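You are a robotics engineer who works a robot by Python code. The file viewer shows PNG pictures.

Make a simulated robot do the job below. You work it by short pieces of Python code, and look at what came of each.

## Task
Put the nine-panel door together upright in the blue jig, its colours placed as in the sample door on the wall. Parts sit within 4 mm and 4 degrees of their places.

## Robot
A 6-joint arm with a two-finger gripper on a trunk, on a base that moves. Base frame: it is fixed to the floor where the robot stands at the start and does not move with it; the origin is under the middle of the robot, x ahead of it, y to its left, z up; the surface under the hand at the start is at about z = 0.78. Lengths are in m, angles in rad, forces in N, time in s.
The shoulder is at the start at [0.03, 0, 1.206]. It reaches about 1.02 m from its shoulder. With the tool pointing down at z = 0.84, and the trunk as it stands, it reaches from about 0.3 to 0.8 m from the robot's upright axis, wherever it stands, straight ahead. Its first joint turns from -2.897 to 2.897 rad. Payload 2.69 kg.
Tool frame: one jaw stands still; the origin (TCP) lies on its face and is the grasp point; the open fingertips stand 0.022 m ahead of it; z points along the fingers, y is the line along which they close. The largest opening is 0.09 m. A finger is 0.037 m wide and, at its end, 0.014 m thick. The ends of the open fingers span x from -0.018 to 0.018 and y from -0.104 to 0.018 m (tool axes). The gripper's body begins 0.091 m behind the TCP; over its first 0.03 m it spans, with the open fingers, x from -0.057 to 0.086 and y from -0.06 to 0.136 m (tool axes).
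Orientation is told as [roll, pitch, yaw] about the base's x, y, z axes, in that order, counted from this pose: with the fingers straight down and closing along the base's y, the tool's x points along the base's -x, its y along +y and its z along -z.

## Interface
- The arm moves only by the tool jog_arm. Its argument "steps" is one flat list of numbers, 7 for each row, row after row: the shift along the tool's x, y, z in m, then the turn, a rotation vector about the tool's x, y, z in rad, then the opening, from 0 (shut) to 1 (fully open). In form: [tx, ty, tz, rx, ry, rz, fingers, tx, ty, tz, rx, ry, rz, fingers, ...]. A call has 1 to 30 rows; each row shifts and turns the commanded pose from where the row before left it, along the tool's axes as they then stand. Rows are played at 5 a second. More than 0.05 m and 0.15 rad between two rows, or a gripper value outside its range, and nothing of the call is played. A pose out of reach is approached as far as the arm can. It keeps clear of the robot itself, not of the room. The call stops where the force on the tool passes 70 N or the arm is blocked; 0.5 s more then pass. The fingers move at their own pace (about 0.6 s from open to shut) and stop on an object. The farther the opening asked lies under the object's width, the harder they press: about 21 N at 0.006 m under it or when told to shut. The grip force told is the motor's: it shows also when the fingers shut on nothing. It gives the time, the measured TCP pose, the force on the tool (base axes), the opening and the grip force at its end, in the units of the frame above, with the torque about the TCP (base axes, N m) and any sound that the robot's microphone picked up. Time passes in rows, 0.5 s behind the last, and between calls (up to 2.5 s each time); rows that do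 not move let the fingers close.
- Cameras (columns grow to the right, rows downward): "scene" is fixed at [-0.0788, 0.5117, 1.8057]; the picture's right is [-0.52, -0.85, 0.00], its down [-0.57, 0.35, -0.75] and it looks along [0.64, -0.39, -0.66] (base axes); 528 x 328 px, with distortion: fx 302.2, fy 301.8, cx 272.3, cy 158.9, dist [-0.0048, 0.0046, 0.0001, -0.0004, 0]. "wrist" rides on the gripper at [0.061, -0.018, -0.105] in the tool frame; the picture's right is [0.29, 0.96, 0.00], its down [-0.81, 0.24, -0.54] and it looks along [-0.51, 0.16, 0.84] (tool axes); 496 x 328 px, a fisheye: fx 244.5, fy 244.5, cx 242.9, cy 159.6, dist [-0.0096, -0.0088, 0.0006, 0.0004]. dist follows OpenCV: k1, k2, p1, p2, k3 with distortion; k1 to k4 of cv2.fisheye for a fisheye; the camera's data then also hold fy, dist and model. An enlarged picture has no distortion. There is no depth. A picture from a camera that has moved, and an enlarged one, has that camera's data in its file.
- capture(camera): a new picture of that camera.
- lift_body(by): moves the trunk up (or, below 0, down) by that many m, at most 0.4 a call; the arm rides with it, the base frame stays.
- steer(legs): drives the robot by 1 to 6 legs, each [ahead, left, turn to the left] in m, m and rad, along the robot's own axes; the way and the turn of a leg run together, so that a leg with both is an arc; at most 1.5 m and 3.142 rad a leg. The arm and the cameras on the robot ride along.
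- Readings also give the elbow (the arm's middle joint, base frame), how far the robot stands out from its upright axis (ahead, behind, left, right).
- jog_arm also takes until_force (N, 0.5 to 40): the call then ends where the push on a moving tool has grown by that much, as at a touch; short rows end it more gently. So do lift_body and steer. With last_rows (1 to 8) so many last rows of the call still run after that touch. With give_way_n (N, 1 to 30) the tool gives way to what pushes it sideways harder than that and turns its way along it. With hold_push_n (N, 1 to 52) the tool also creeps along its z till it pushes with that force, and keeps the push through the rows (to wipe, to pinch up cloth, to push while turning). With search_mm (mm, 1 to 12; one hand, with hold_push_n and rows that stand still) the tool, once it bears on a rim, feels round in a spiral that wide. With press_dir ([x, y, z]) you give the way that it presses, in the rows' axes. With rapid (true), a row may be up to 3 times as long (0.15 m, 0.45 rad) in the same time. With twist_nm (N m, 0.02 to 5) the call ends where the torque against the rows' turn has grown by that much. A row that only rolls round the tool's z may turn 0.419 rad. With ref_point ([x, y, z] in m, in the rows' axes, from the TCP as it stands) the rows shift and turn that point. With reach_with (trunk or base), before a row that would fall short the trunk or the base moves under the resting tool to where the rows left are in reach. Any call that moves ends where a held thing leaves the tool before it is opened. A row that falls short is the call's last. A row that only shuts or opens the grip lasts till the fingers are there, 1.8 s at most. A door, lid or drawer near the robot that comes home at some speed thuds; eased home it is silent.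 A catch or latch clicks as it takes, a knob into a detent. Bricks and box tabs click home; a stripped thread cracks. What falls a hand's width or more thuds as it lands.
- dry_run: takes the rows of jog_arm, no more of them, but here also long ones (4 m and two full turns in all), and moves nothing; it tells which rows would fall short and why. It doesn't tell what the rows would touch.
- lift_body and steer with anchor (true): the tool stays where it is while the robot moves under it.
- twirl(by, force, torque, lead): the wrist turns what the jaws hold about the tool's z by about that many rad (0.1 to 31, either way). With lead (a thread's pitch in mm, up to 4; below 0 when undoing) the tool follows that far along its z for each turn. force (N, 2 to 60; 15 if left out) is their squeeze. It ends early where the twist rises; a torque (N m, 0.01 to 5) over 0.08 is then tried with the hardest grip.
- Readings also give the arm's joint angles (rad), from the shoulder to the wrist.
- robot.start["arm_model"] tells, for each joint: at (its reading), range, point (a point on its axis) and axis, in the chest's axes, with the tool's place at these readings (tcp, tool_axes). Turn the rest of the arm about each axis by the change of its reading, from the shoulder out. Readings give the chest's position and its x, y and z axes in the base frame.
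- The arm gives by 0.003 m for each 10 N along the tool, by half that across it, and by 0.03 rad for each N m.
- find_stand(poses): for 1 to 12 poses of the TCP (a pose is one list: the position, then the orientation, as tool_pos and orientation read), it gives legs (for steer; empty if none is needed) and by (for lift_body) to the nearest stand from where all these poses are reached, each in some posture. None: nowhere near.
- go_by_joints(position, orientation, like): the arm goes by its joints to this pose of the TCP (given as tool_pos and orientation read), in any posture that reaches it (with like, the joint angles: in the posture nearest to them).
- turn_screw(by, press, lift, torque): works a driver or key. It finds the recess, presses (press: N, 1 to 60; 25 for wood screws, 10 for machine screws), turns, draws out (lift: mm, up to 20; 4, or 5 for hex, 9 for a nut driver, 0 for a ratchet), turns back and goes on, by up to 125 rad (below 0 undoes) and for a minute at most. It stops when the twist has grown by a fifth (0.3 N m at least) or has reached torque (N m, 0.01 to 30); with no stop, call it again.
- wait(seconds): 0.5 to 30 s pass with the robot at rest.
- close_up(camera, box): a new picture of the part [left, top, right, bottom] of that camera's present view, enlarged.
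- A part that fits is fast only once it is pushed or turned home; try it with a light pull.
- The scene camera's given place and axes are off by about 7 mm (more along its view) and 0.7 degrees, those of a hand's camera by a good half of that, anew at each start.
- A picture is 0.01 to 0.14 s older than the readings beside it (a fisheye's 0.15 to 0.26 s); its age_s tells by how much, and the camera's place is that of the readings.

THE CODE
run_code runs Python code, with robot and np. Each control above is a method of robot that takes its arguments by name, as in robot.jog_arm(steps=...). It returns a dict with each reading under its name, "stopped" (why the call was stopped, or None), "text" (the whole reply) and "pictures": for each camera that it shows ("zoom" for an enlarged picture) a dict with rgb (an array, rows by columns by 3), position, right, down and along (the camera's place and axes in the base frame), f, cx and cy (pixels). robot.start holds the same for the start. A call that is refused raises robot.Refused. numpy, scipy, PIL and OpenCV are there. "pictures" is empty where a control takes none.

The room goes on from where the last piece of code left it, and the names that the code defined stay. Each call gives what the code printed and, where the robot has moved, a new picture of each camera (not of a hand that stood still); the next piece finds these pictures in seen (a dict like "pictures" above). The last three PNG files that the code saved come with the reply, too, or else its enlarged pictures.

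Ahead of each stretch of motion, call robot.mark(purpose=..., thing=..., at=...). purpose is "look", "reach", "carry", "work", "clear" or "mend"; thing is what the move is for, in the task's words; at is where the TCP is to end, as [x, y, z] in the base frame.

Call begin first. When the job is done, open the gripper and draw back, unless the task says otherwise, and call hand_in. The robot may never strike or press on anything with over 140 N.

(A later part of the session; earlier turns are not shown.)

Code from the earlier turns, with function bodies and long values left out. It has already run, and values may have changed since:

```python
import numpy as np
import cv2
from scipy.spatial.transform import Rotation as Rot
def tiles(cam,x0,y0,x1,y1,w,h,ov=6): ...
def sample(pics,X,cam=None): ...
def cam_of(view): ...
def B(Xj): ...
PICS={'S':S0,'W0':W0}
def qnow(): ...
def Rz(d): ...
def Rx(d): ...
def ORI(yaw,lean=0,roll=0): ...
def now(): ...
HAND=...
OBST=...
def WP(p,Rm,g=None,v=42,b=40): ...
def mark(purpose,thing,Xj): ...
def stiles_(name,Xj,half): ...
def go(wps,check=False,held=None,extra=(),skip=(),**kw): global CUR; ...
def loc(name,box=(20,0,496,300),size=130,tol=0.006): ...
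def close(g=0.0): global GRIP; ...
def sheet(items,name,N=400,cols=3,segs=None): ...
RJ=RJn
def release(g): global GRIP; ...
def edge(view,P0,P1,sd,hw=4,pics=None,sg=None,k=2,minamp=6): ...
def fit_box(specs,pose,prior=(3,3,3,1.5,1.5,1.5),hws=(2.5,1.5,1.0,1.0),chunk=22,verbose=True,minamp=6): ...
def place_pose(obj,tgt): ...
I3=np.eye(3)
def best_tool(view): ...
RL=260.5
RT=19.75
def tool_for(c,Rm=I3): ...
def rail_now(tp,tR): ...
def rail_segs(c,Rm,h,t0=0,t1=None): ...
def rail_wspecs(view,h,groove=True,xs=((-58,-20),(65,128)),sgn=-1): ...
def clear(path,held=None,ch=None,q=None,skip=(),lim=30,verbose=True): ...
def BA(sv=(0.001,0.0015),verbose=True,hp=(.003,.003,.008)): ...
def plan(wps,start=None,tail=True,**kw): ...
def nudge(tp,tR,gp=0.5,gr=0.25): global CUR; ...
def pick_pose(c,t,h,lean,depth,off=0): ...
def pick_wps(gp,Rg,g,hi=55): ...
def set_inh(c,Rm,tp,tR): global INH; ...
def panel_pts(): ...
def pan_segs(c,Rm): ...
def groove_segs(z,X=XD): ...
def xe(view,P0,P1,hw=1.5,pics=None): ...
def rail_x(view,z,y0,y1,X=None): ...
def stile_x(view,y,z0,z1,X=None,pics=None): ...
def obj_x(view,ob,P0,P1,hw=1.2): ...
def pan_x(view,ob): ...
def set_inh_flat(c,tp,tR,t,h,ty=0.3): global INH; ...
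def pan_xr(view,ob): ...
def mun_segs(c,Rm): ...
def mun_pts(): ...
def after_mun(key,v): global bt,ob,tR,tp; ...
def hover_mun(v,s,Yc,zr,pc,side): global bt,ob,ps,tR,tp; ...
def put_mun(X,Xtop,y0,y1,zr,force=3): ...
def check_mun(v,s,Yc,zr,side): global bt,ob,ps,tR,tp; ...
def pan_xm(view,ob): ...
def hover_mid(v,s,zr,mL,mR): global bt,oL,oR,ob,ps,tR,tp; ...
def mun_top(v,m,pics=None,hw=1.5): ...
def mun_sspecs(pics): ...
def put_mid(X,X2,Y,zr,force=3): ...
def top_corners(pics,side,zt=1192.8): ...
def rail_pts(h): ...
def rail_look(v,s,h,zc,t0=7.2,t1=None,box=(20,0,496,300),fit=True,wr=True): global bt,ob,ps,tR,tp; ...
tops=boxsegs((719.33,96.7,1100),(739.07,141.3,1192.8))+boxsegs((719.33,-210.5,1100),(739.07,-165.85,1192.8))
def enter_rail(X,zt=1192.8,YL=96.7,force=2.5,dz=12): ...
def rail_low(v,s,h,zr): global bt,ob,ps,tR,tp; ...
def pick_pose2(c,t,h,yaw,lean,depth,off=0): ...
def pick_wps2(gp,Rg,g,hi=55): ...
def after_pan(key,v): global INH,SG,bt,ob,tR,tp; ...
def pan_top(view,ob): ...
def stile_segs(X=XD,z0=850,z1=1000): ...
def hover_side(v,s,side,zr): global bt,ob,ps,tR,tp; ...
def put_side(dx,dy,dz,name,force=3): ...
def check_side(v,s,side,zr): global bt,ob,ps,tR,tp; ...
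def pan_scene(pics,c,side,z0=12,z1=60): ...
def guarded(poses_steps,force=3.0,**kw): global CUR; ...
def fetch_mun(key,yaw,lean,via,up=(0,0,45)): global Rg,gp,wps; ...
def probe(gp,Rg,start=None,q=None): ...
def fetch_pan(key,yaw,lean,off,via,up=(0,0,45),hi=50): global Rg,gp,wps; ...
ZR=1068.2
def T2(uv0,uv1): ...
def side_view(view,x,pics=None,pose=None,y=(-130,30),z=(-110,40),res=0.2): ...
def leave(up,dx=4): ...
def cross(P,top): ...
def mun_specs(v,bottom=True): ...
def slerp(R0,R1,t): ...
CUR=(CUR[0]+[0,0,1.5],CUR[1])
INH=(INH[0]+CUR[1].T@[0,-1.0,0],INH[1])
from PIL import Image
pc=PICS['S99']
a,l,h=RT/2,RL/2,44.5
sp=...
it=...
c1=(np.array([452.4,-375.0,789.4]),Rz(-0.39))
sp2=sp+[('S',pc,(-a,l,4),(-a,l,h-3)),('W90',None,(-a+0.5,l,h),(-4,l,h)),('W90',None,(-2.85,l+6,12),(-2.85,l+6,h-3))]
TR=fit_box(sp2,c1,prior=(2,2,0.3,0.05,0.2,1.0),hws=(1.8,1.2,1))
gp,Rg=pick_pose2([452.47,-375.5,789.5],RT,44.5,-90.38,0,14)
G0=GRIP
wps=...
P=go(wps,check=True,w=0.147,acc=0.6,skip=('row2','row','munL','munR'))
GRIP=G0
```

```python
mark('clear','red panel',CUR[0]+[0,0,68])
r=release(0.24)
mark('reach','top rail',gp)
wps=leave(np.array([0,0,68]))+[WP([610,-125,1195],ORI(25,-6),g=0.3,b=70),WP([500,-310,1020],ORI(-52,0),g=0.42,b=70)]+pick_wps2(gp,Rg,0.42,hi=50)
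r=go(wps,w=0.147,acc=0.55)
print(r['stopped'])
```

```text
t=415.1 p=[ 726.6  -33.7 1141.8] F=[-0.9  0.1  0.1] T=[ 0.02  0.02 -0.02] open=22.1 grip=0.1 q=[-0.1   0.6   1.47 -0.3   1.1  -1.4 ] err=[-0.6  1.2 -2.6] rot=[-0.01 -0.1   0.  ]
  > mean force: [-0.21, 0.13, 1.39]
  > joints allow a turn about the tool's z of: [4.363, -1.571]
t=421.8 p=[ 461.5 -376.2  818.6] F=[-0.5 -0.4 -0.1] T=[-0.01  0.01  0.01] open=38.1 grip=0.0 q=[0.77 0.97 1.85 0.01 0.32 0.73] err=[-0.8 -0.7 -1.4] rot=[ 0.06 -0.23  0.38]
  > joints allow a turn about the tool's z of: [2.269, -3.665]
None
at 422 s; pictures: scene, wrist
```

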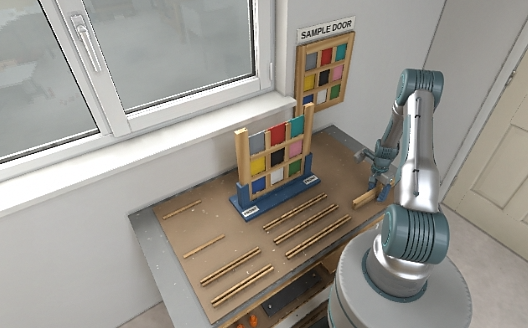

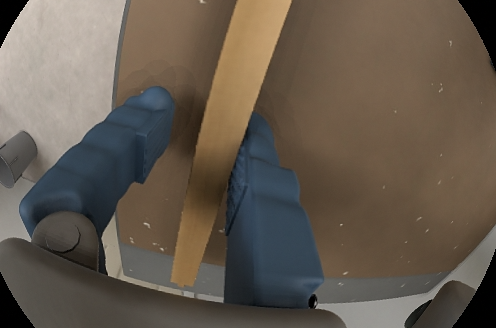

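```python
r=close()
tp,tR=loc('W91');bt=best_tool('W91');print('best',bt[0].round(2))
PICS['S100']=tiles('scene',215,90,345,225,66,46);pc=PICS['S100']
it=[('S',(729,55,1130),65,None,pc),('S',(729,-35,1130),65,None,pc),('S',(729,-125,1130),65,None,pc)]
ps=sheet(it,'z1.png',N=500)
```

```text
t=422.6 p=[ 462.5 -375.7  819. ] F=[0.4 0.3 0.1] T=[ 0.02 -0.03 -0.03] open=19.1 grip=20.8 q=[0.77 0.97 1.85 0.01 0.32 0.73] err=[ 0.2 -0.2 -1. ] rot=[ 0.17 -0.12  0.38]
  > mean force: [0.34, 0.1, 0.21]
  > joints allow a turn about the tool's z of: [2.269, -3.665]
W91 cand 17 matched 17 mean off [ 1.26 -1.39]
W91 cand 17 matched 17 mean off [-0.02  0.  ]
hand [ 4.45  0.57 -7.77 -4.47  0.11  5.21] z 789.08 rms 0.39
vision [ 462.1 -374.6  820.5] minus CUR [-0.2  0.9  0.5] [ 0.18 -0.12  0.35] e [-0.8  1.  -0.9 -0.6 -0.5  0.4]
cam [ 462.1 -374.6  820.5] read [ 461.9 -375.3  819.9]
best [ 462.05 -374.92  820.21]
at 423 s; pictures: scene, wrist, z1.png
```

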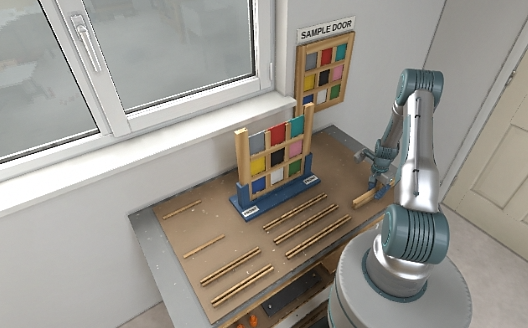

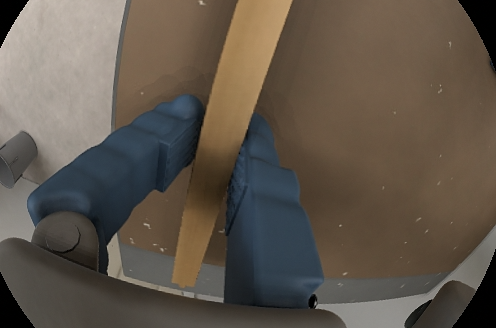

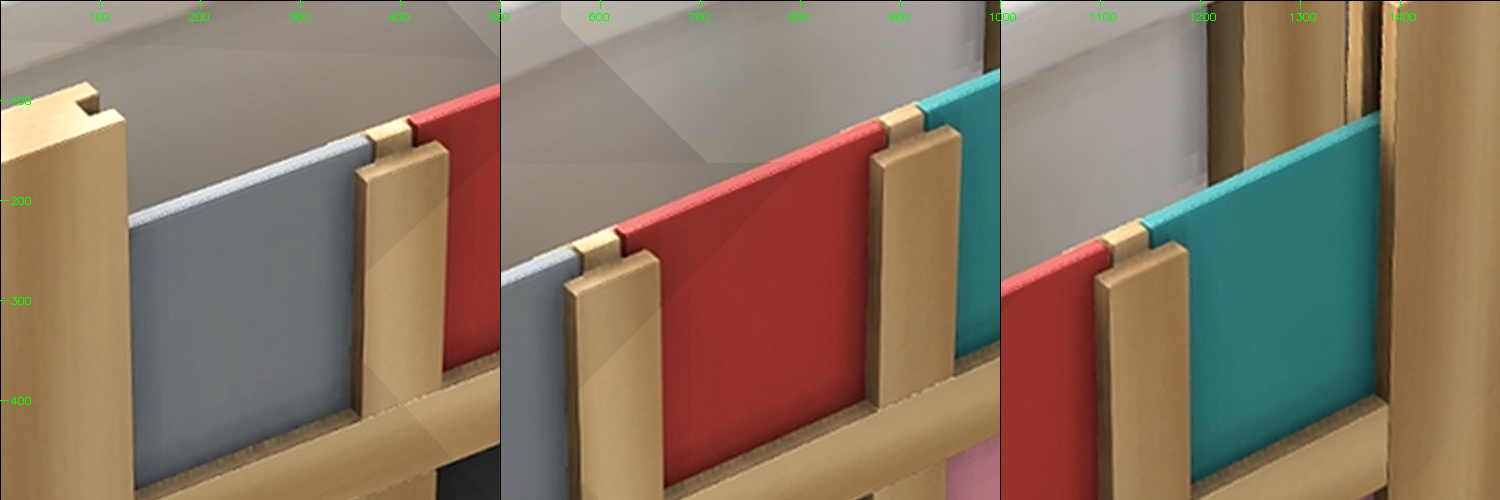

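```python
a,l,h=RT/2,RL/2,44.5
PICS['S101']=tiles('scene',335,150,423,225,66,46);pc=PICS['S101']
sp=rail_wspecs('W91',h,groove=False,xs=((-75,-20),(65,125)))+[('W91',None,(-a+1,-l,h),(-4,-l,h)),('W91',None,(a-1,-l,h),(4,-l,h)),('S',pc,(a,l-3,h),(a,l-60,h)),('S',pc,(-a,l-3,0),(-a,l-60,0)),('S',pc,(a,l,4),(a,l,h-3)),('S',pc,(-a,l,4),(-a,l,h-3))]
TR2=fit_box(sp,TR,prior=(1,1,0.3,0.05,0.3,0.5),hws=(1.8,1.2,1))
print(TR2[0].round(2),np.degrees(Rot.from_matrix(TR2[1]).as_rotvec()).round(2))
it=[('S',(454,-260,810),40,None,pc),('W91',(454,-495,830),30),('W91',(454,-325,830),30)]
ps=sheet(it,'z1.png',N=500,segs=rail_segs(*TR2,44.5,7.2,44.5))
set_inh(*TR2,tp,tR);print(np.degrees(Rot.from_matrix(ORI(-90)@INH[1]).as_rotvec()))
print(tops[:3], len(tops))
```

```text
shift [ 0.6  -0.36  0.21] +- [0.15 0.26 0.18] rot [-0.01 -0.35  0.02] +- [0.04 0.2  0.04]
 res {0: (3, -0.04), 1: (2, 0.08), 2: (3, -0.06), 3: (3, 0.08), 4: (1, -0.03), 5: (1, 0.03), 6: (3, -0.2), 7: (3, 0.15), 8: (2, 0.06), 9: (2, -0.04)}
[ 453.06 -375.82  789.46] [-0.   -0.3  -0.36]
INH [-1.35 -9.15 31.06]
[-0.187  -0.1817 -0.3241]
[(array([ 719.33,   96.7 , 1100.  ]), array([ 719.33,   96.7 , 1192.8 ])), (array([ 719.33,   96.7 , 1100.  ]), array([ 719.33,  141.3 , 1100.  ])), (array([ 719.33,   96.7 , 1100.  ]), array([ 739.07,   96.7 , 1100.  ]))] 24
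at 423 s; pictures: z1.png
```

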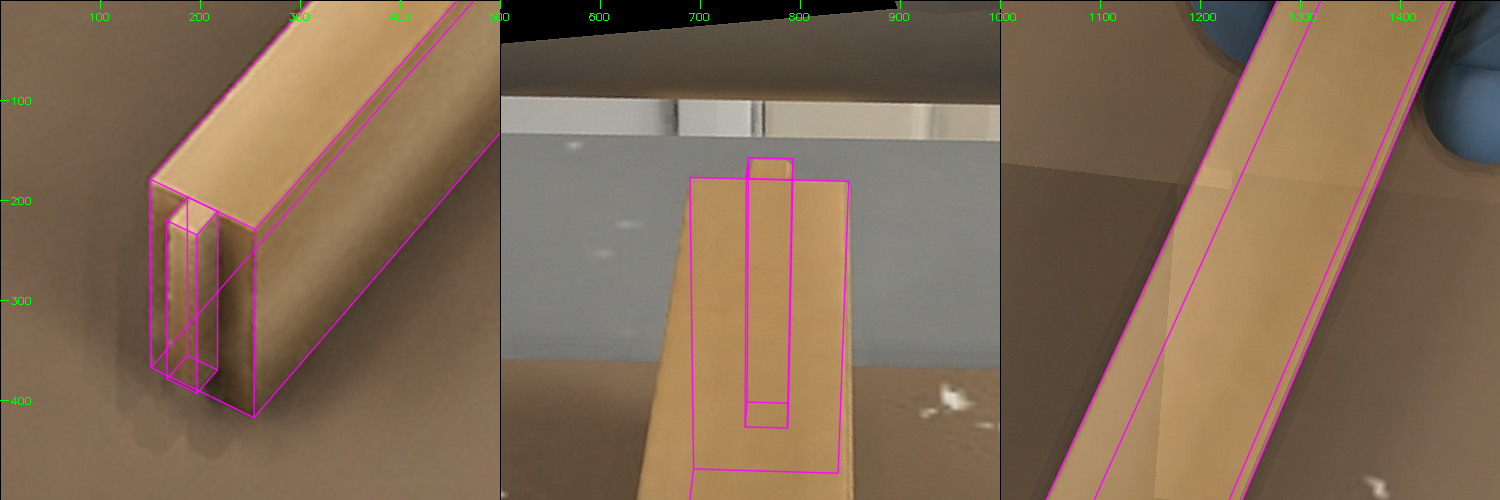

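```python
OBST.pop('toprail',None)
for k in ('row2','row','munL','munR'): OBST.pop(k,None)
OBST['door']=((718,-167,807),(740,96,1154.5))
hp,hR=tool_for([729.2,-36.4,1203.5],Rx(-2.5));print(hp)
wps=[WP(CUR[0]+[0,0,45],CUR[1],v=22,b=25),WP([545,-225,1140],ORI(-90),b=110),WP([668,-62,hp[2]+26],hR,b=45),WP(hp+[0,0,18],hR,v=26,b=14),WP(hp,hR,v=9)]
P=go(wps,check=True,held=rail_pts(44.5))
for k,(p_,R_,g_) in enumerate(P): print(k,p_.round(0))
Image.fromarray(np.zeros((8,8,3),np.uint8)).save('z1.png')
```

```text
[ 738.4378  -33.7425 1234.453 ]
rows 22
ikerr 0.0001 qmin [-0.02  0.32  1.22 -0.04  0.33  0.75] qmax [ 0.77  0.98  1.97 -0.    1.36  1.53] dq 0.1 {('tip', 'bench'): (9, 0), ('held', 'bench'): (0, 0), ('held', 'stileL'): (5, 22), ('held', 'stileR'): (16, 22)}
0 [ 462. -376.  820.]
1 [ 462. -376.  831.]
2 [ 463. -375.  854.]
3 [ 468. -365.  884.]
4 [ 478. -347.  918.]
5 [ 488. -328.  952.]
6 [ 499. -309.  986.]
7 [ 509. -291. 1020.]
8 [ 519. -272. 1054.]
9 [ 531. -252. 1087.]
10 [ 545. -230. 1118.]
11 [ 561. -206. 1146.]
12 [ 579. -180. 1171.]
13 [ 599. -153. 1193.]
14 [ 620. -125. 1214.]
15 [ 641.  -98. 1234.]
16 [ 664.  -72. 1251.]
17 [ 689.  -55. 1257.]
18 [ 712.  -44. 1255.]
19 [ 734.  -36. 1252.]
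20 [ 738.  -34. 1242.]
21 [ 738.  -34. 1235.]
22 [ 738.  -34. 1234.]
at 423 s; pictures: z1.png
```

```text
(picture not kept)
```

```python
mark('carry','top rail',hp)
r=go(wps)
print(r['stopped'])
rail_look('W92','S102',44.5,1205,7.2,44.5)
```

```text
t=427.8 p=[ 737.2  -32.8 1233.4] F=[-0.4 -0.3 -0.7] T=[ 0.05 -0.    0.  ] open=19.1 grip=20.4 q=[-0.01  0.56  1.26 -0.04  1.32  1.53] err=[-1.3  1.  -1.1] rot=[ 0.02  0.15 -0.04]
  > joints allow a turn about the tool's z of: [1.396, -4.538]
None
W92 cand 24 matched 24 mean off [-1.16 -0.38]
W92 cand 24 matched 24 mean off [-0.  0.]
hand [ 4.46  0.56 -7.79 -4.47  0.11  5.23] z 789.1 rms 0.39
vision [ 737.3  -30.8 1234.7] minus CUR [-1.1  2.9  0.2] [0.12 0.18 0.  ] e [ 0.   0.7 -0.  -0.9 -1.7 -1.4]
cam [ 737.3  -30.8 1234.7] read [ 736.7  -32.3 1234.3]
from the hand [ 727.66  -34.18 1203.54] [-2.43  0.16 -0.02]
shift [-0.1  -0.1  -0.76] +- [0.47 0.36 0.36] rot [ 0.05 -0.02  0.01] +- [0.08 0.15 0.08]
 res {0: (2, 0.15), 1: (2, -0.28), 2: (2, -0.17), 3: (2, -0.01), 4: (2, -0.01), 5: (2, 0.01)}
scene [ 727.56  -34.29 1202.78] [-2.38  0.14 -0.  ] L [ 727.56   95.85 1197.36] R [ 727.55 -164.43 1208.2 ]
at 428 s; pictures: scene, wrist, z1.png, z2.png
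```

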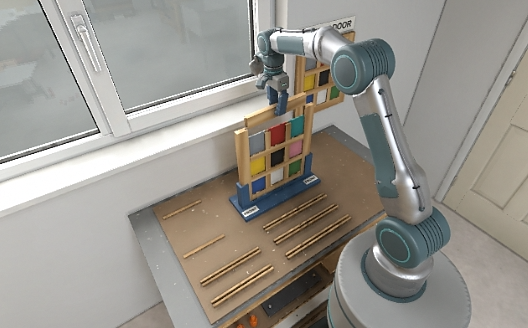

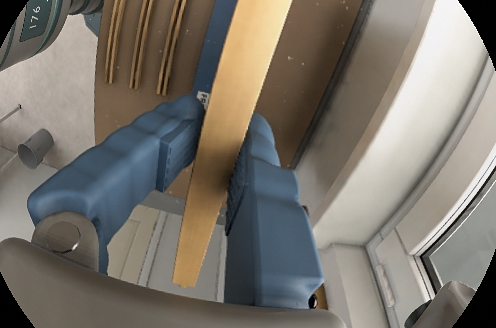

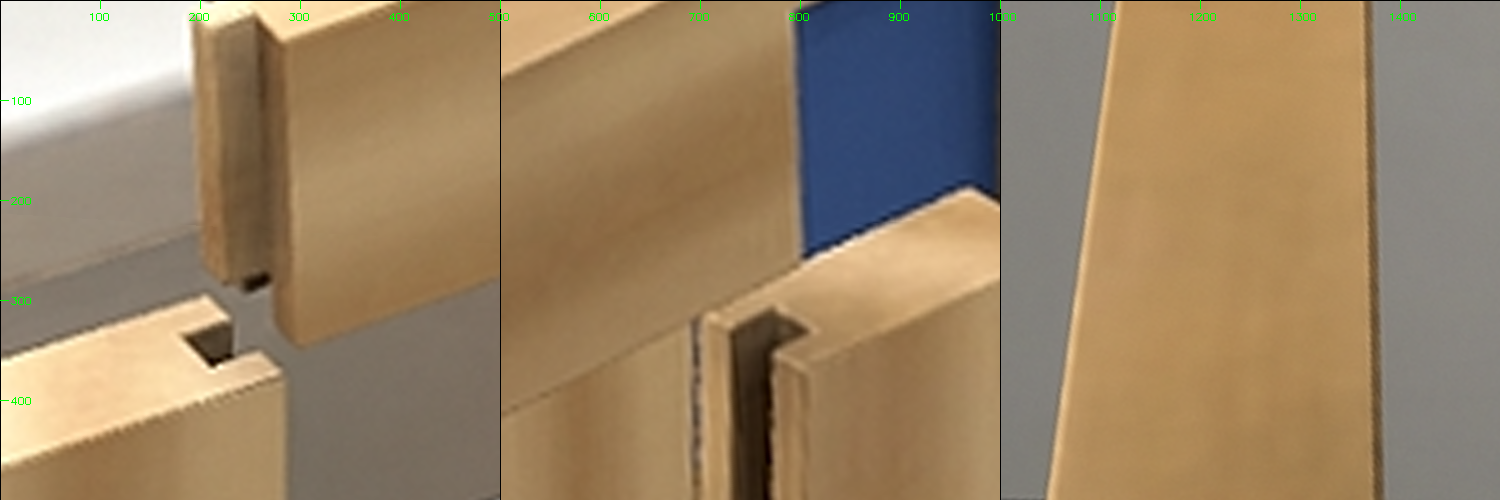

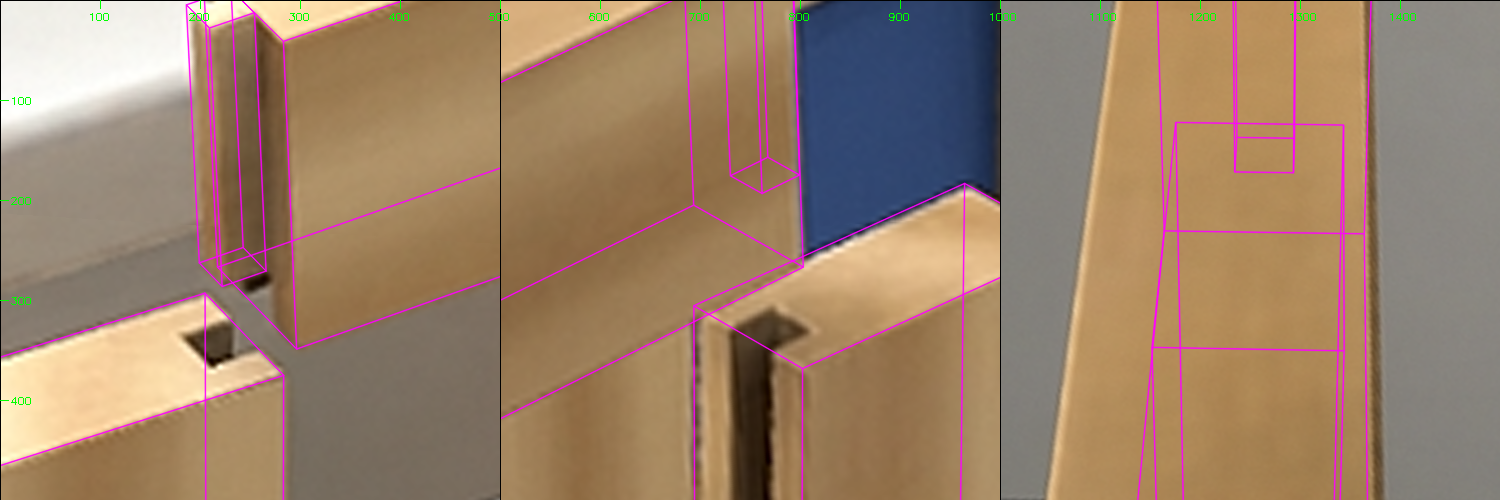

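```python
mark('carry','top rail',tool_for([729.2,-34.5,1180.8])[0])
r=enter_rail(729.2,YL=96.7)
print(r['stopped'])
rail_look('W93','S103',44.5,1198,7.2,44.5)
```

```text
t=430.6 p=[ 738.8  -35.7 1212.1] F=[ 0.   0.5 -1.8] T=[ 0.02 -0.01  0.01] open=19.1 grip=21.6 q=[0.   0.57 1.3  0.   1.27 1.5 ] err=[-1.2 -0.5 -0.4] rot=[-0.13  0.13  0.02]
  > joints allow a turn about the tool's z of: [1.396, -4.363]
None
W93 cand 24 matched 23 mean off [-1.49  1.07]
W93 cand 24 matched 24 mean off [-0.    0.02]
hand [ 4.45  0.54 -7.82 -4.54  0.11  5.28] z 789.12 rms 0.39
vision [ 738.3  -34.1 1213.1] minus CUR [-1.7  1.1  0.6] [-0.24  0.07 -0.04] e [-1.4  1.6  0.  -4.7 -4.6 -1.4]
cam [ 738.3  -34.1 1213.1] read [ 738.3  -35.3 1213. ]
from the hand [ 729.09  -36.14 1181.99] [-0.3  -0.04 -0.01]
shift [0.51 0.69 0.05] +- [0.47 0.36 0.38] rot [ 0.25 -0.01  0.06] +- [0.09 0.15 0.08]
 res {0: (2, 0.02), 1: (2, -0.23), 2: (2, -0.01), 3: (2, 0.1), 4: (2, -0.01), 5: (2, 0.07)}
scene [ 729.6   -35.45 1182.04] [-0.05 -0.05  0.05] L [ 729.48   94.8  1181.93] R [ 729.72 -165.7  1182.15]
at 431 s; pictures: scene, wrist, z1.png, z2.png
```

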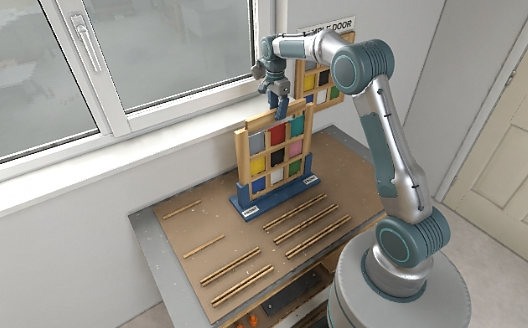

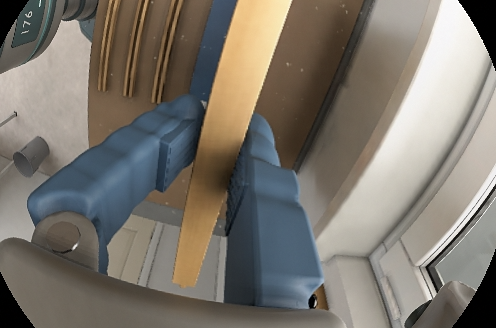

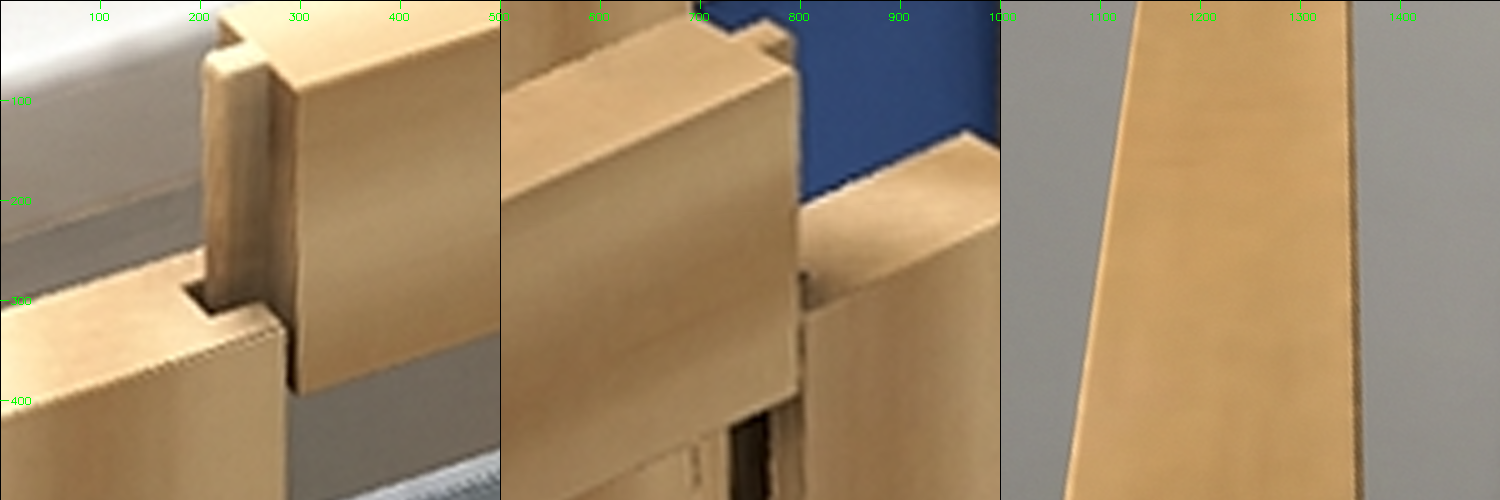

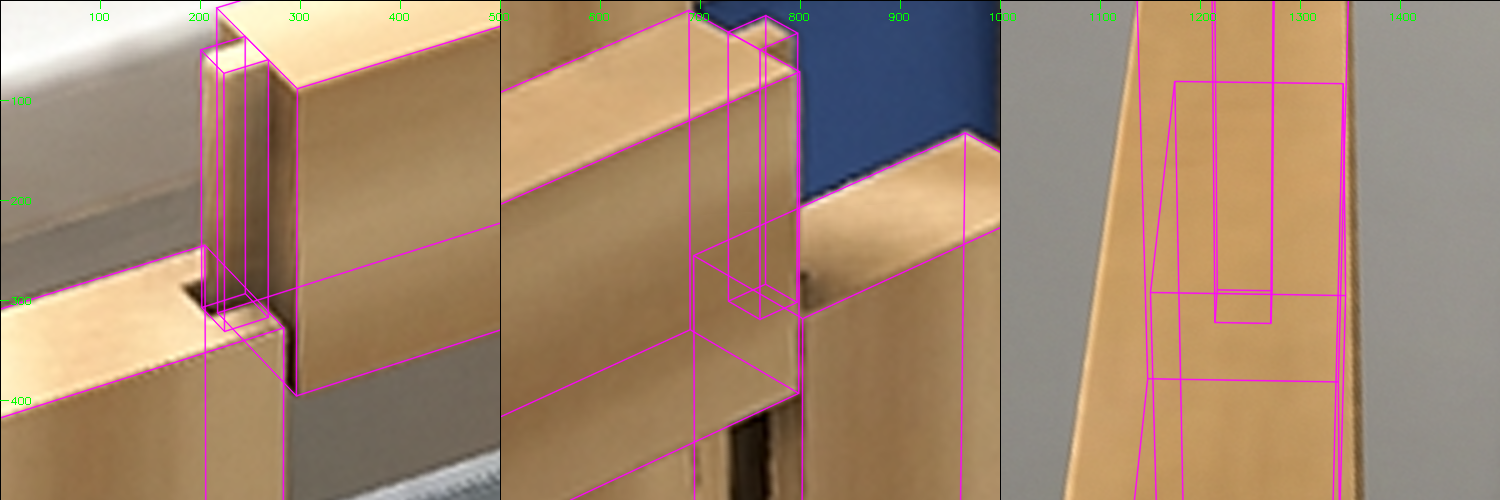

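```python
ob=(np.array([729.1,-35.6,1182.0]),Rx(-0.1))
T=place_pose(ob,(np.array([728.7,-35.1,1158.0]),I3))
mark('carry','top rail',T[0])
r=guarded([(*T,3.0)],force=3.0)
print(r['stopped'])
a,l,h=RT/2,RL/2,44.5
tp,tR=loc('W94');bt=best_tool('W94');o=rail_now(tp,tR);print('hand',o[0].round(2))
ob=fit_box(rail_wspecs('W94',h,groove=False,xs=((-75,-20),(65,125))),o,prior=(0.7,0.3,0.5,0.5,0.2,0.3),hws=(1.5,1,1))
print('rail',ob[0].round(2),np.degrees(Rot.from_matrix(ob[1]).as_rotvec()).round(2),'L',(ob[0]+ob[1]@[0,l,0]).round(2),'R',(ob[0]+ob[1]@[0,-l,0]).round(2))
PICS['S104']=stiles_('S104',(729,-35,1165),150);pc=PICS['S104']
sp_=[('S',pc,(-a,l-2,0),(-a,l-60,0)),('S',pc,(-a,-l+2,0),(-a,-l+60,0)),('S',pc,(a,l-14,h),(a,l-50,h)),('S',pc,(a,-l+2,h),(a,-l+45,h)),('S',pc,(-a,l,2),(-a,l,h-2)),('S',pc,(-a,-l,2),(-a,-l,h-2))]
os_=fit_box(sp_,ob,prior=(0.6,0.8,1.0,0.3,0.15,0.2),hws=(1.8,1.2,1));print('scene',os_[0].round(2),np.degrees(Rot.from_matrix(os_[1]).as_rotvec()).round(2))
it=[('S',(729,55,1165),60,None,pc),('S',(729,-120,1165),60,None,pc),('W94',(729,20,1160),35)]
ps=sheet(it,'z1.png',N=500);ps=sheet(it,'z2.png',N=500,segs=rail_segs(*ob,h,7.2,h))
```

```text
t=432.6 p=[ 738.2  -34.  1186.6] F=[-0.3 -1.4 -1.8] T=[-0.01 -0.04 -0.01] open=19.1 grip=20.5 q=[0.   0.59 1.34 0.   1.21 1.5 ] err=[-1.4  0.7 -1.9] rot=[-0.23  0.13  0.02]
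  > joints allow a turn about the tool's z of: [1.396, -4.363]
None
W94 cand 26 matched 25 mean off [0.09 1.4 ]
W94 cand 25 matched 25 mean off [-0.01  0.  ]
hand [ 4.45  0.55 -7.8  -4.53  0.1   5.27] z 789.11 rms 0.39
vision [ 738.2  -33.4 1190. ] minus CUR [-1.4  1.4  1.5] [-0.1   0.21 -0.03] e [ 0.1 -0.8  1.1 -0.7 -0.   1.5]
cam [ 738.2  -33.4 1190. ] read [ 737.7  -33.6 1187.5]
hand [ 728.96  -34.78 1158.94]
shift [ 0.17  0.   -0.26] +- [0.17 0.3  0.41] rot [0.61 0.01 0.29] +- [0.36 0.2  0.06]
 res {0: (2, -0.05), 1: (2, 0.02), 2: (3, 0.16), 3: (3, -0.1)}
rail [ 729.13  -34.78 1158.68] [0.5  0.08 0.26] L [ 728.53   95.46 1159.81] R [ 729.72 -165.03 1157.55]
shift [-0.56  0.32 -2.04] +- [0.46 0.35 0.39] rot [-0.51 -0.06 -0.11] +- [0.08 0.14 0.08]
 res {0: (3, 0.03), 1: (3, -0.07), 2: (2, -0.21), 3: (2, 0.1), 4: (2, 0.06), 5: (2, -0.06)}
scene [ 728.56  -34.46 1156.64] [-0.02  0.03  0.15]
at 433 s; pictures: scene, wrist, z1.png, z2.png
```

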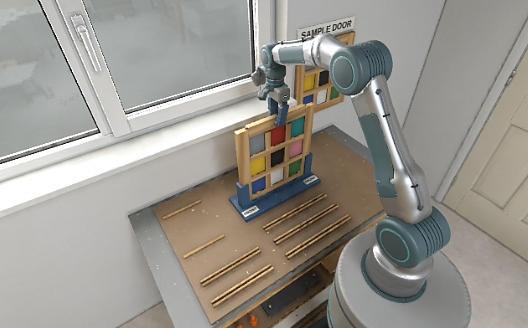

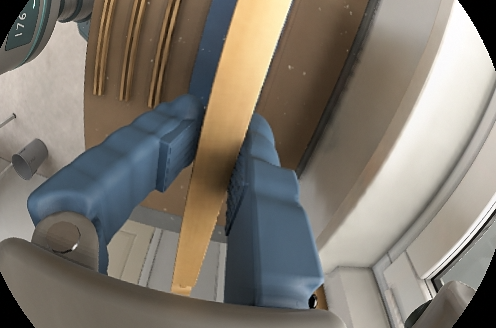

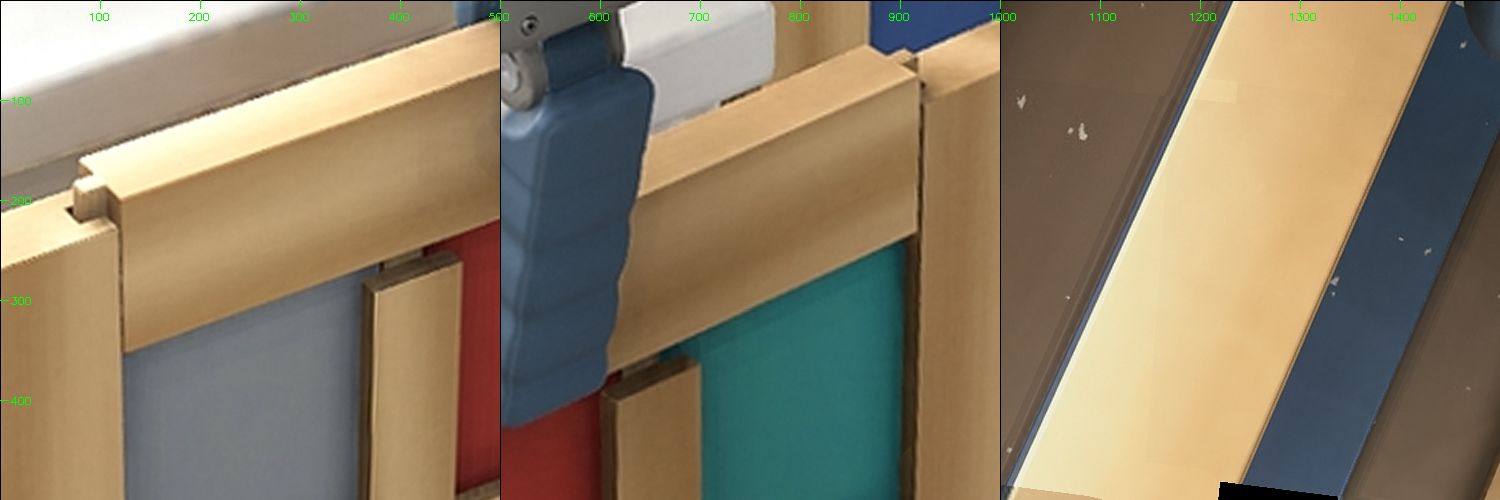

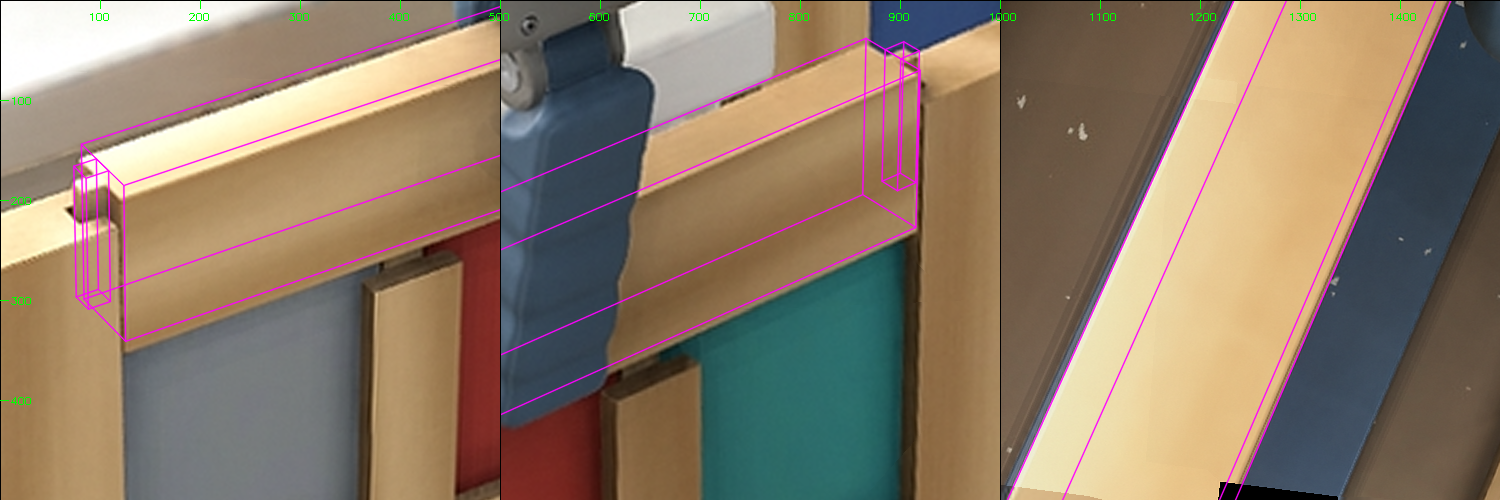

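```python
pt=CUR[0]+[0,0,-12.0]
mark('work','top rail',CUR[0]+[0,0,-9])
r=guarded([(pt,CUR[1],1.2)],force=5)
print(r['stopped'])
PICS['S105']=stiles_('S105',(729,-35,1165),150);pc=PICS['S105']
sp_=[('S',pc,(-a,l-2,0),(-a,l-60,0)),('S',pc,(-a,-l+2,0),(-a,-l+60,0)),('S',pc,(a,l-14,h),(a,l-50,h)),('S',pc,(a,-l+2,h),(a,-l+45,h)),('S',pc,(-a,l,2),(-a,l,h-2)),('S',pc,(-a,-l,2),(-a,-l,h-2))]
o=rail_now(*now());print('hand',o[0].round(2))
it=[('S',(729,55,1165),60,None,pc),('S',(729,-120,1165),60,None,pc)]
ps=sheet(it,'z1.png',N=600,cols=2)
```

```text
row 10 of 10 t 0.0
t=435.4 p=[ 739.3  -34.6 1178. ] F=[ 0.2 -0.4 -0.8] T=[ 0.04 -0.02  0.04] open=19.1 grip=21.5 q=[0.   0.6  1.35 0.   1.2  1.5 ] err=[-0.3  0.2  0.3] rot=[-0.11  0.13  0.02]
  STOPPED: stopped in row 10: the force on the tool changed by as much as was asked; the commanded pose now lies on the row's line, as far along as the tool got
  > joints allow a turn about the tool's z of: [1.396, -4.363]
  > stopped in row 10: the force on the tool changed by as much as was asked; the commanded pose now lies on the row's line, as far along as the tool got
stopped in row 10: the force on the tool changed by as much as was asked; the commanded pose now lies on the row's line, as far along as the tool got
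hand [ 730.04  -35.99 1146.96]
at 435 s; pictures: scene, wrist, z1.png
```

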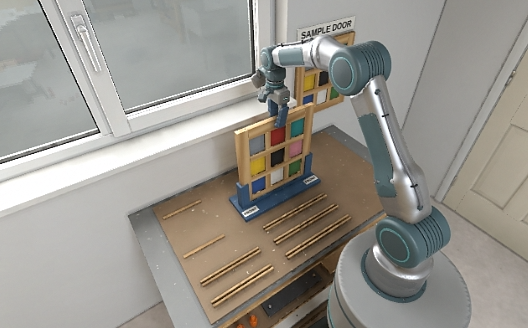

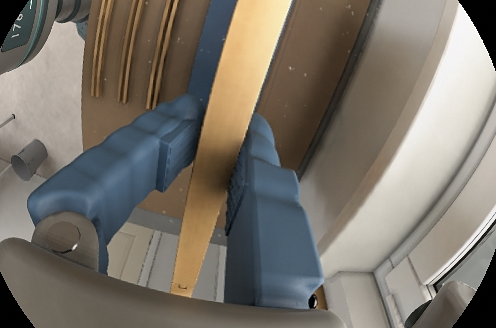

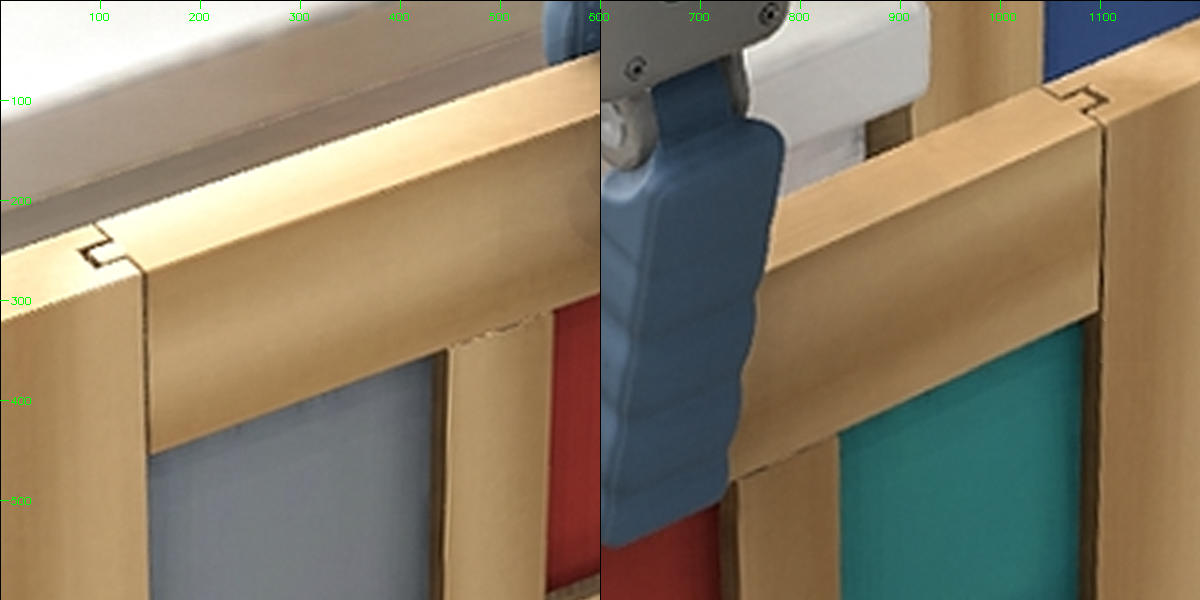

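```python
OBST['door']=((718,-167,807),(740,96,1193))
G0=GRIP;GRIP=0.42
pe=np.array([560.,-110.,1275.])
wps=leave(np.array([0,0,74]))+[WP(pe,ORI(-90),v=36)]
P=go(wps,check=True)
cl=cross(P,1193)
for k,(p_,R_,g_) in enumerate(P): print(k,p_.round(0))
GRIP=G0
assert cl>15
mark('clear','top rail',pe)
r=release(0.42)
r=go(wps)
print(r['stopped'])
```

```text
rows 11
ikerr 0.0000 qmin [0.01 0.14 1.21 0.   1.19 1.31] qmax [0.2  0.61 1.78 0.   1.34 1.49] dq 0.12 {('fing', 'door'): (-1, 0), ('fing', 'row3'): (29, 0), ('tip', 'door'): (0, 0), ('tip', 'row3'): (8, 0)}
tips over the top by 27.0
0 [ 740.  -35. 1178.]
1 [ 744.  -35. 1185.]
2 [ 744.  -35. 1210.]
3 [ 744.  -35. 1239.]
4 [ 722.  -44. 1255.]
5 [ 691.  -57. 1259.]
6 [ 659.  -70. 1262.]
7 [ 627.  -82. 1266.]
8 [ 596.  -95. 1270.]
9 [ 570. -106. 1274.]
10 [ 561. -110. 1275.]
11 [ 560. -110. 1275.]
t=436.1 p=[ 738.9  -34.3 1177.8] F=[ 0.3  0.1 -0.8] T=[0.   0.04 0.03] open=37.2 grip=0.1 q=[0.   0.6  1.35 0.   1.2  1.5 ] err=[-0.7  0.5  0.1] rot=[-0.12  0.24  0.02]
  > mean force: [-0.29, -0.23, -0.13]
  > joints allow a turn about the tool's z of: [1.396, -4.363]
t=439.4 p=[ 561.  -108.6 1275.9] F=[0.8 0.2 0. ] T=[-0.02 -0.01 -0.02] open=37.2 grip=0.0 q=[0.19 0.13 1.78 0.   1.23 1.31] err=[1.  1.4 0.9] rot=[0.06 0.17 0.34]
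  > joints allow a turn about the tool's z of: [1.571, -4.189]
None
at 439 s; pictures: scene, wrist
```

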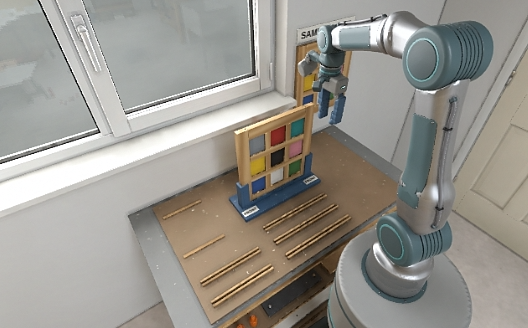

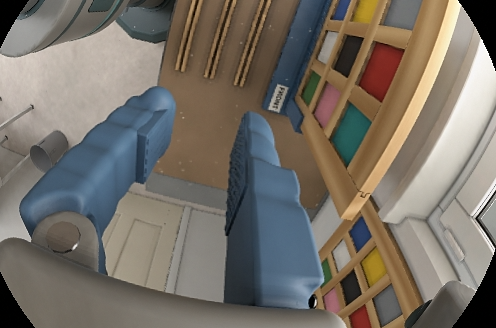

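```python
PICS['S106']=tiles('scene',215,90,345,225,66,46);pc=PICS['S106']
tp,tR=loc('W95',(20,0,496,328))
it=[('S',(729,-35,1000),260,None,pc),('W95',(729,-35,1020),260),('W95',(980,-517,1115),260)]
ps=sheet(it,'z1.png',N=660)
```

```text
W95 cand 26 matched 26 mean off [1.13 1.37]
W95 cand 26 matched 26 mean off [ 0. -0.]
hand [ 4.42  0.55 -7.76 -4.51  0.11  5.28] z 789.09 rms 0.39
vision [ 558.6 -108.8 1276. ] minus CUR [-1.4  1.2  1. ] [0.15 0.17 0.26] e [-0.9 -1.5  0.2  0.2  0.3 -1. ]
at 439 s; pictures: z1.png
```

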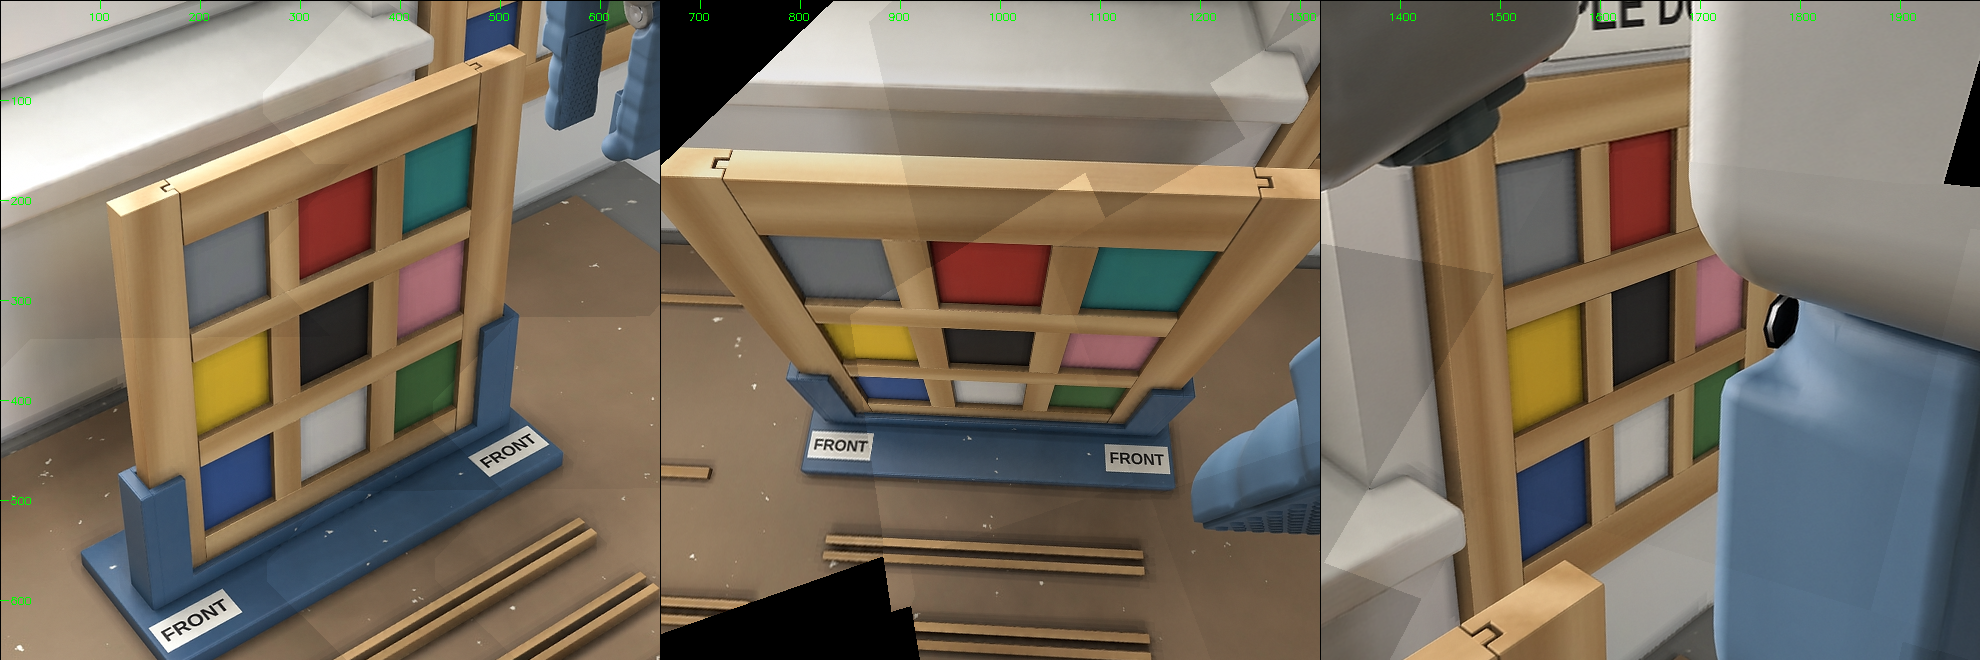

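```python
def rect(view,pics,X0,sc=2.4):
    Y=np.arange(160,-230,-1/sc);Z=np.arange(1205,800,-1/sc);YY,ZZ=np.meshgrid(Y,Z)
    Pj=np.stack([np.full_like(YY,X0),YY,ZZ],-1);b0=B(np.zeros(3));Pb=b0+(Pj/1000)@RJ.T
    return sample(pics,Pb,cam_of(view)),Y,Z
im,Y,Z=rect('S',pc,719.3);im=np.ascontiguousarray(im)
Yc=-35.0
for y in [Yc+s*d for s in (1,-1) for d in (48.0-12.5,48.0+12.5,130.9,175.5)]:
    x=int(round((160-y)*2.4))
    for z0 in range(0,im.shape[0],24): cv2.line(im,(x,z0),(x,z0+8),(255,0,255),1)
Image.fromarray(im).save('z1.png')
for view,pics,X0 in (('S',pc,719.3),('W95',None,718.8)):
    print(view)
    for nm,(z0,z1) in dict(r1=(862,922),r2=(970,1030),r3=(1078,1138)).items():
        out=[]
        for y in (96.0,25.7,0.7,-70.7,-95.7,-166):
            e=[]
            for za,zb in ((z0,z0+20),(z1-20,z1)):
                E=edge(view,np.array([X0,y,za]),np.array([X0,y,zb]),np.array([0,1.,0]),hw=3.0,pics=pics,k=1)
                e.append(round(y+E[0][0],1) if E else None)
            out.append(e)
        print(nm,out)
    for z in (851.9,932.4,960.2,1040.3,1068.1,1147.9,1192.4):
        e=[]
        for y in (61,-35,-131):
            E=edge(view,np.array([X0,y-15,z]),np.array([X0,y+15,z]),np.array([0,0,1.]),hw=3.0,pics=pics,k=1)
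            e.append(round(z+E[0][0],1) if E else None)
        print(z,e)
```

```text
S
r1 [[96.3, 96.3], [27.3, 27.2], [1.4, 1.0], [-70.0, -70.1], [-95.5, -95.7], [-166.3, -166.2]]
r2 [[96.5, 96.5], [26.6, 26.6], [0.6, 0.6], [-69.7, -69.9], [-95.0, -95.0], [-166.2, -166.6]]
r3 [[96.4, 96.5], [25.6, 25.6], [-0.2, -0.1], [-71.0, -71.0], [-96.7, -96.8], [-166.2, -166.6]]
851.9 [851.7, 851.9, 851.8]
932.4 [931.8, 931.5, 931.7]
960.2 [959.5, 959.3, 959.4]
1040.3 [1039.7, 1039.3, 1039.0]
1068.1 [1066.9, 1066.9, 1066.8]
1147.9 [1147.6, 1147.5, 1147.9]
1192.4 [1192.2, 1192.5, 1192.6]
W95
r1 [[95.8, 96.2], [26.6, 26.6], [1.4, 1.4], [-70.1, -69.2], [-95.6, -95.5], [-166.1, -166.1]]
r2 [[96.2, 96.2], [26.1, 25.8], [0.8, 0.8], [-69.7, -68.6], [-95.0, -95.0], [-166.1, -166.1]]
r3 [[96.1, 96.0], [25.8, 25.9], [0.1, 0.1], [-70.8, -70.8], [-96.5, -96.5], [-166.1, -166.1]]
851.9 [854.3, None, None]
932.4 [933.2, 933.0, 932.6]
960.2 [961.6, None, None]
1040.3 [None, 1040.2, None]
1068.1 [1068.4, None, None]
1147.9 [None, 1148.4, 1148.5]
1192.4 [1193.1, 1193.3, 1193.5]
at 439 s; pictures: z1.png
```

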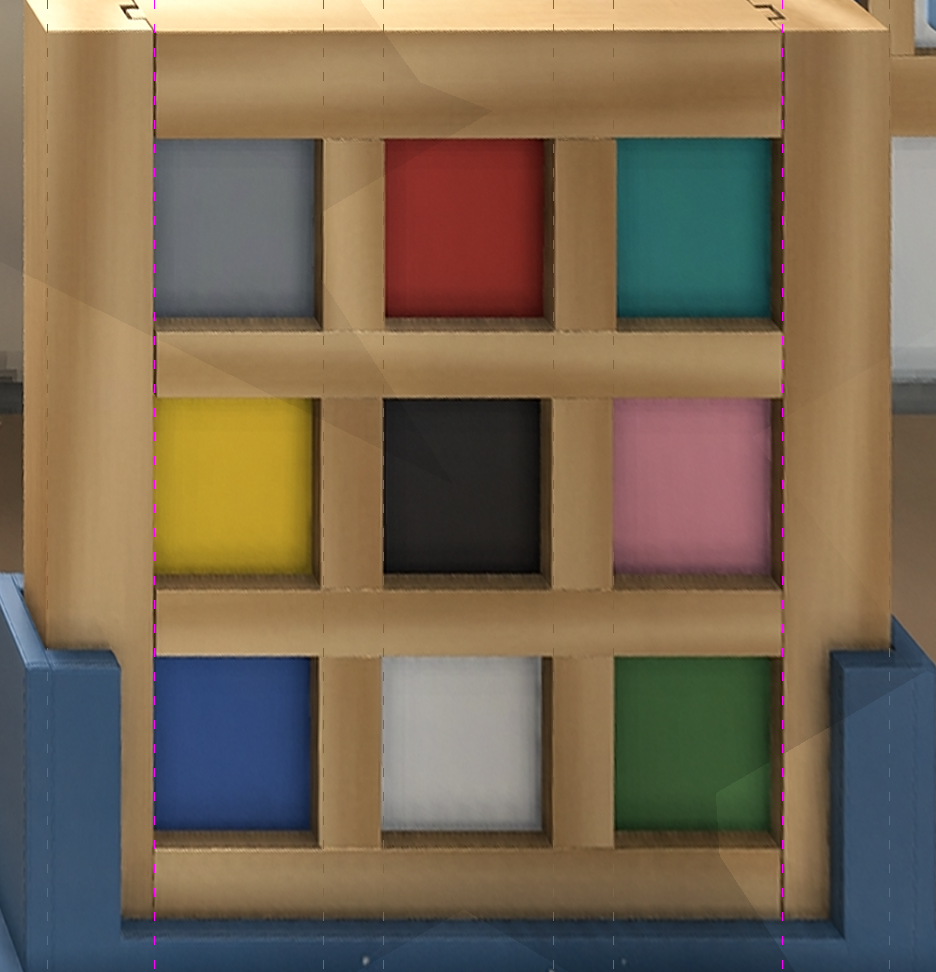

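Request:
hand_in()

```text
Handed in.
```

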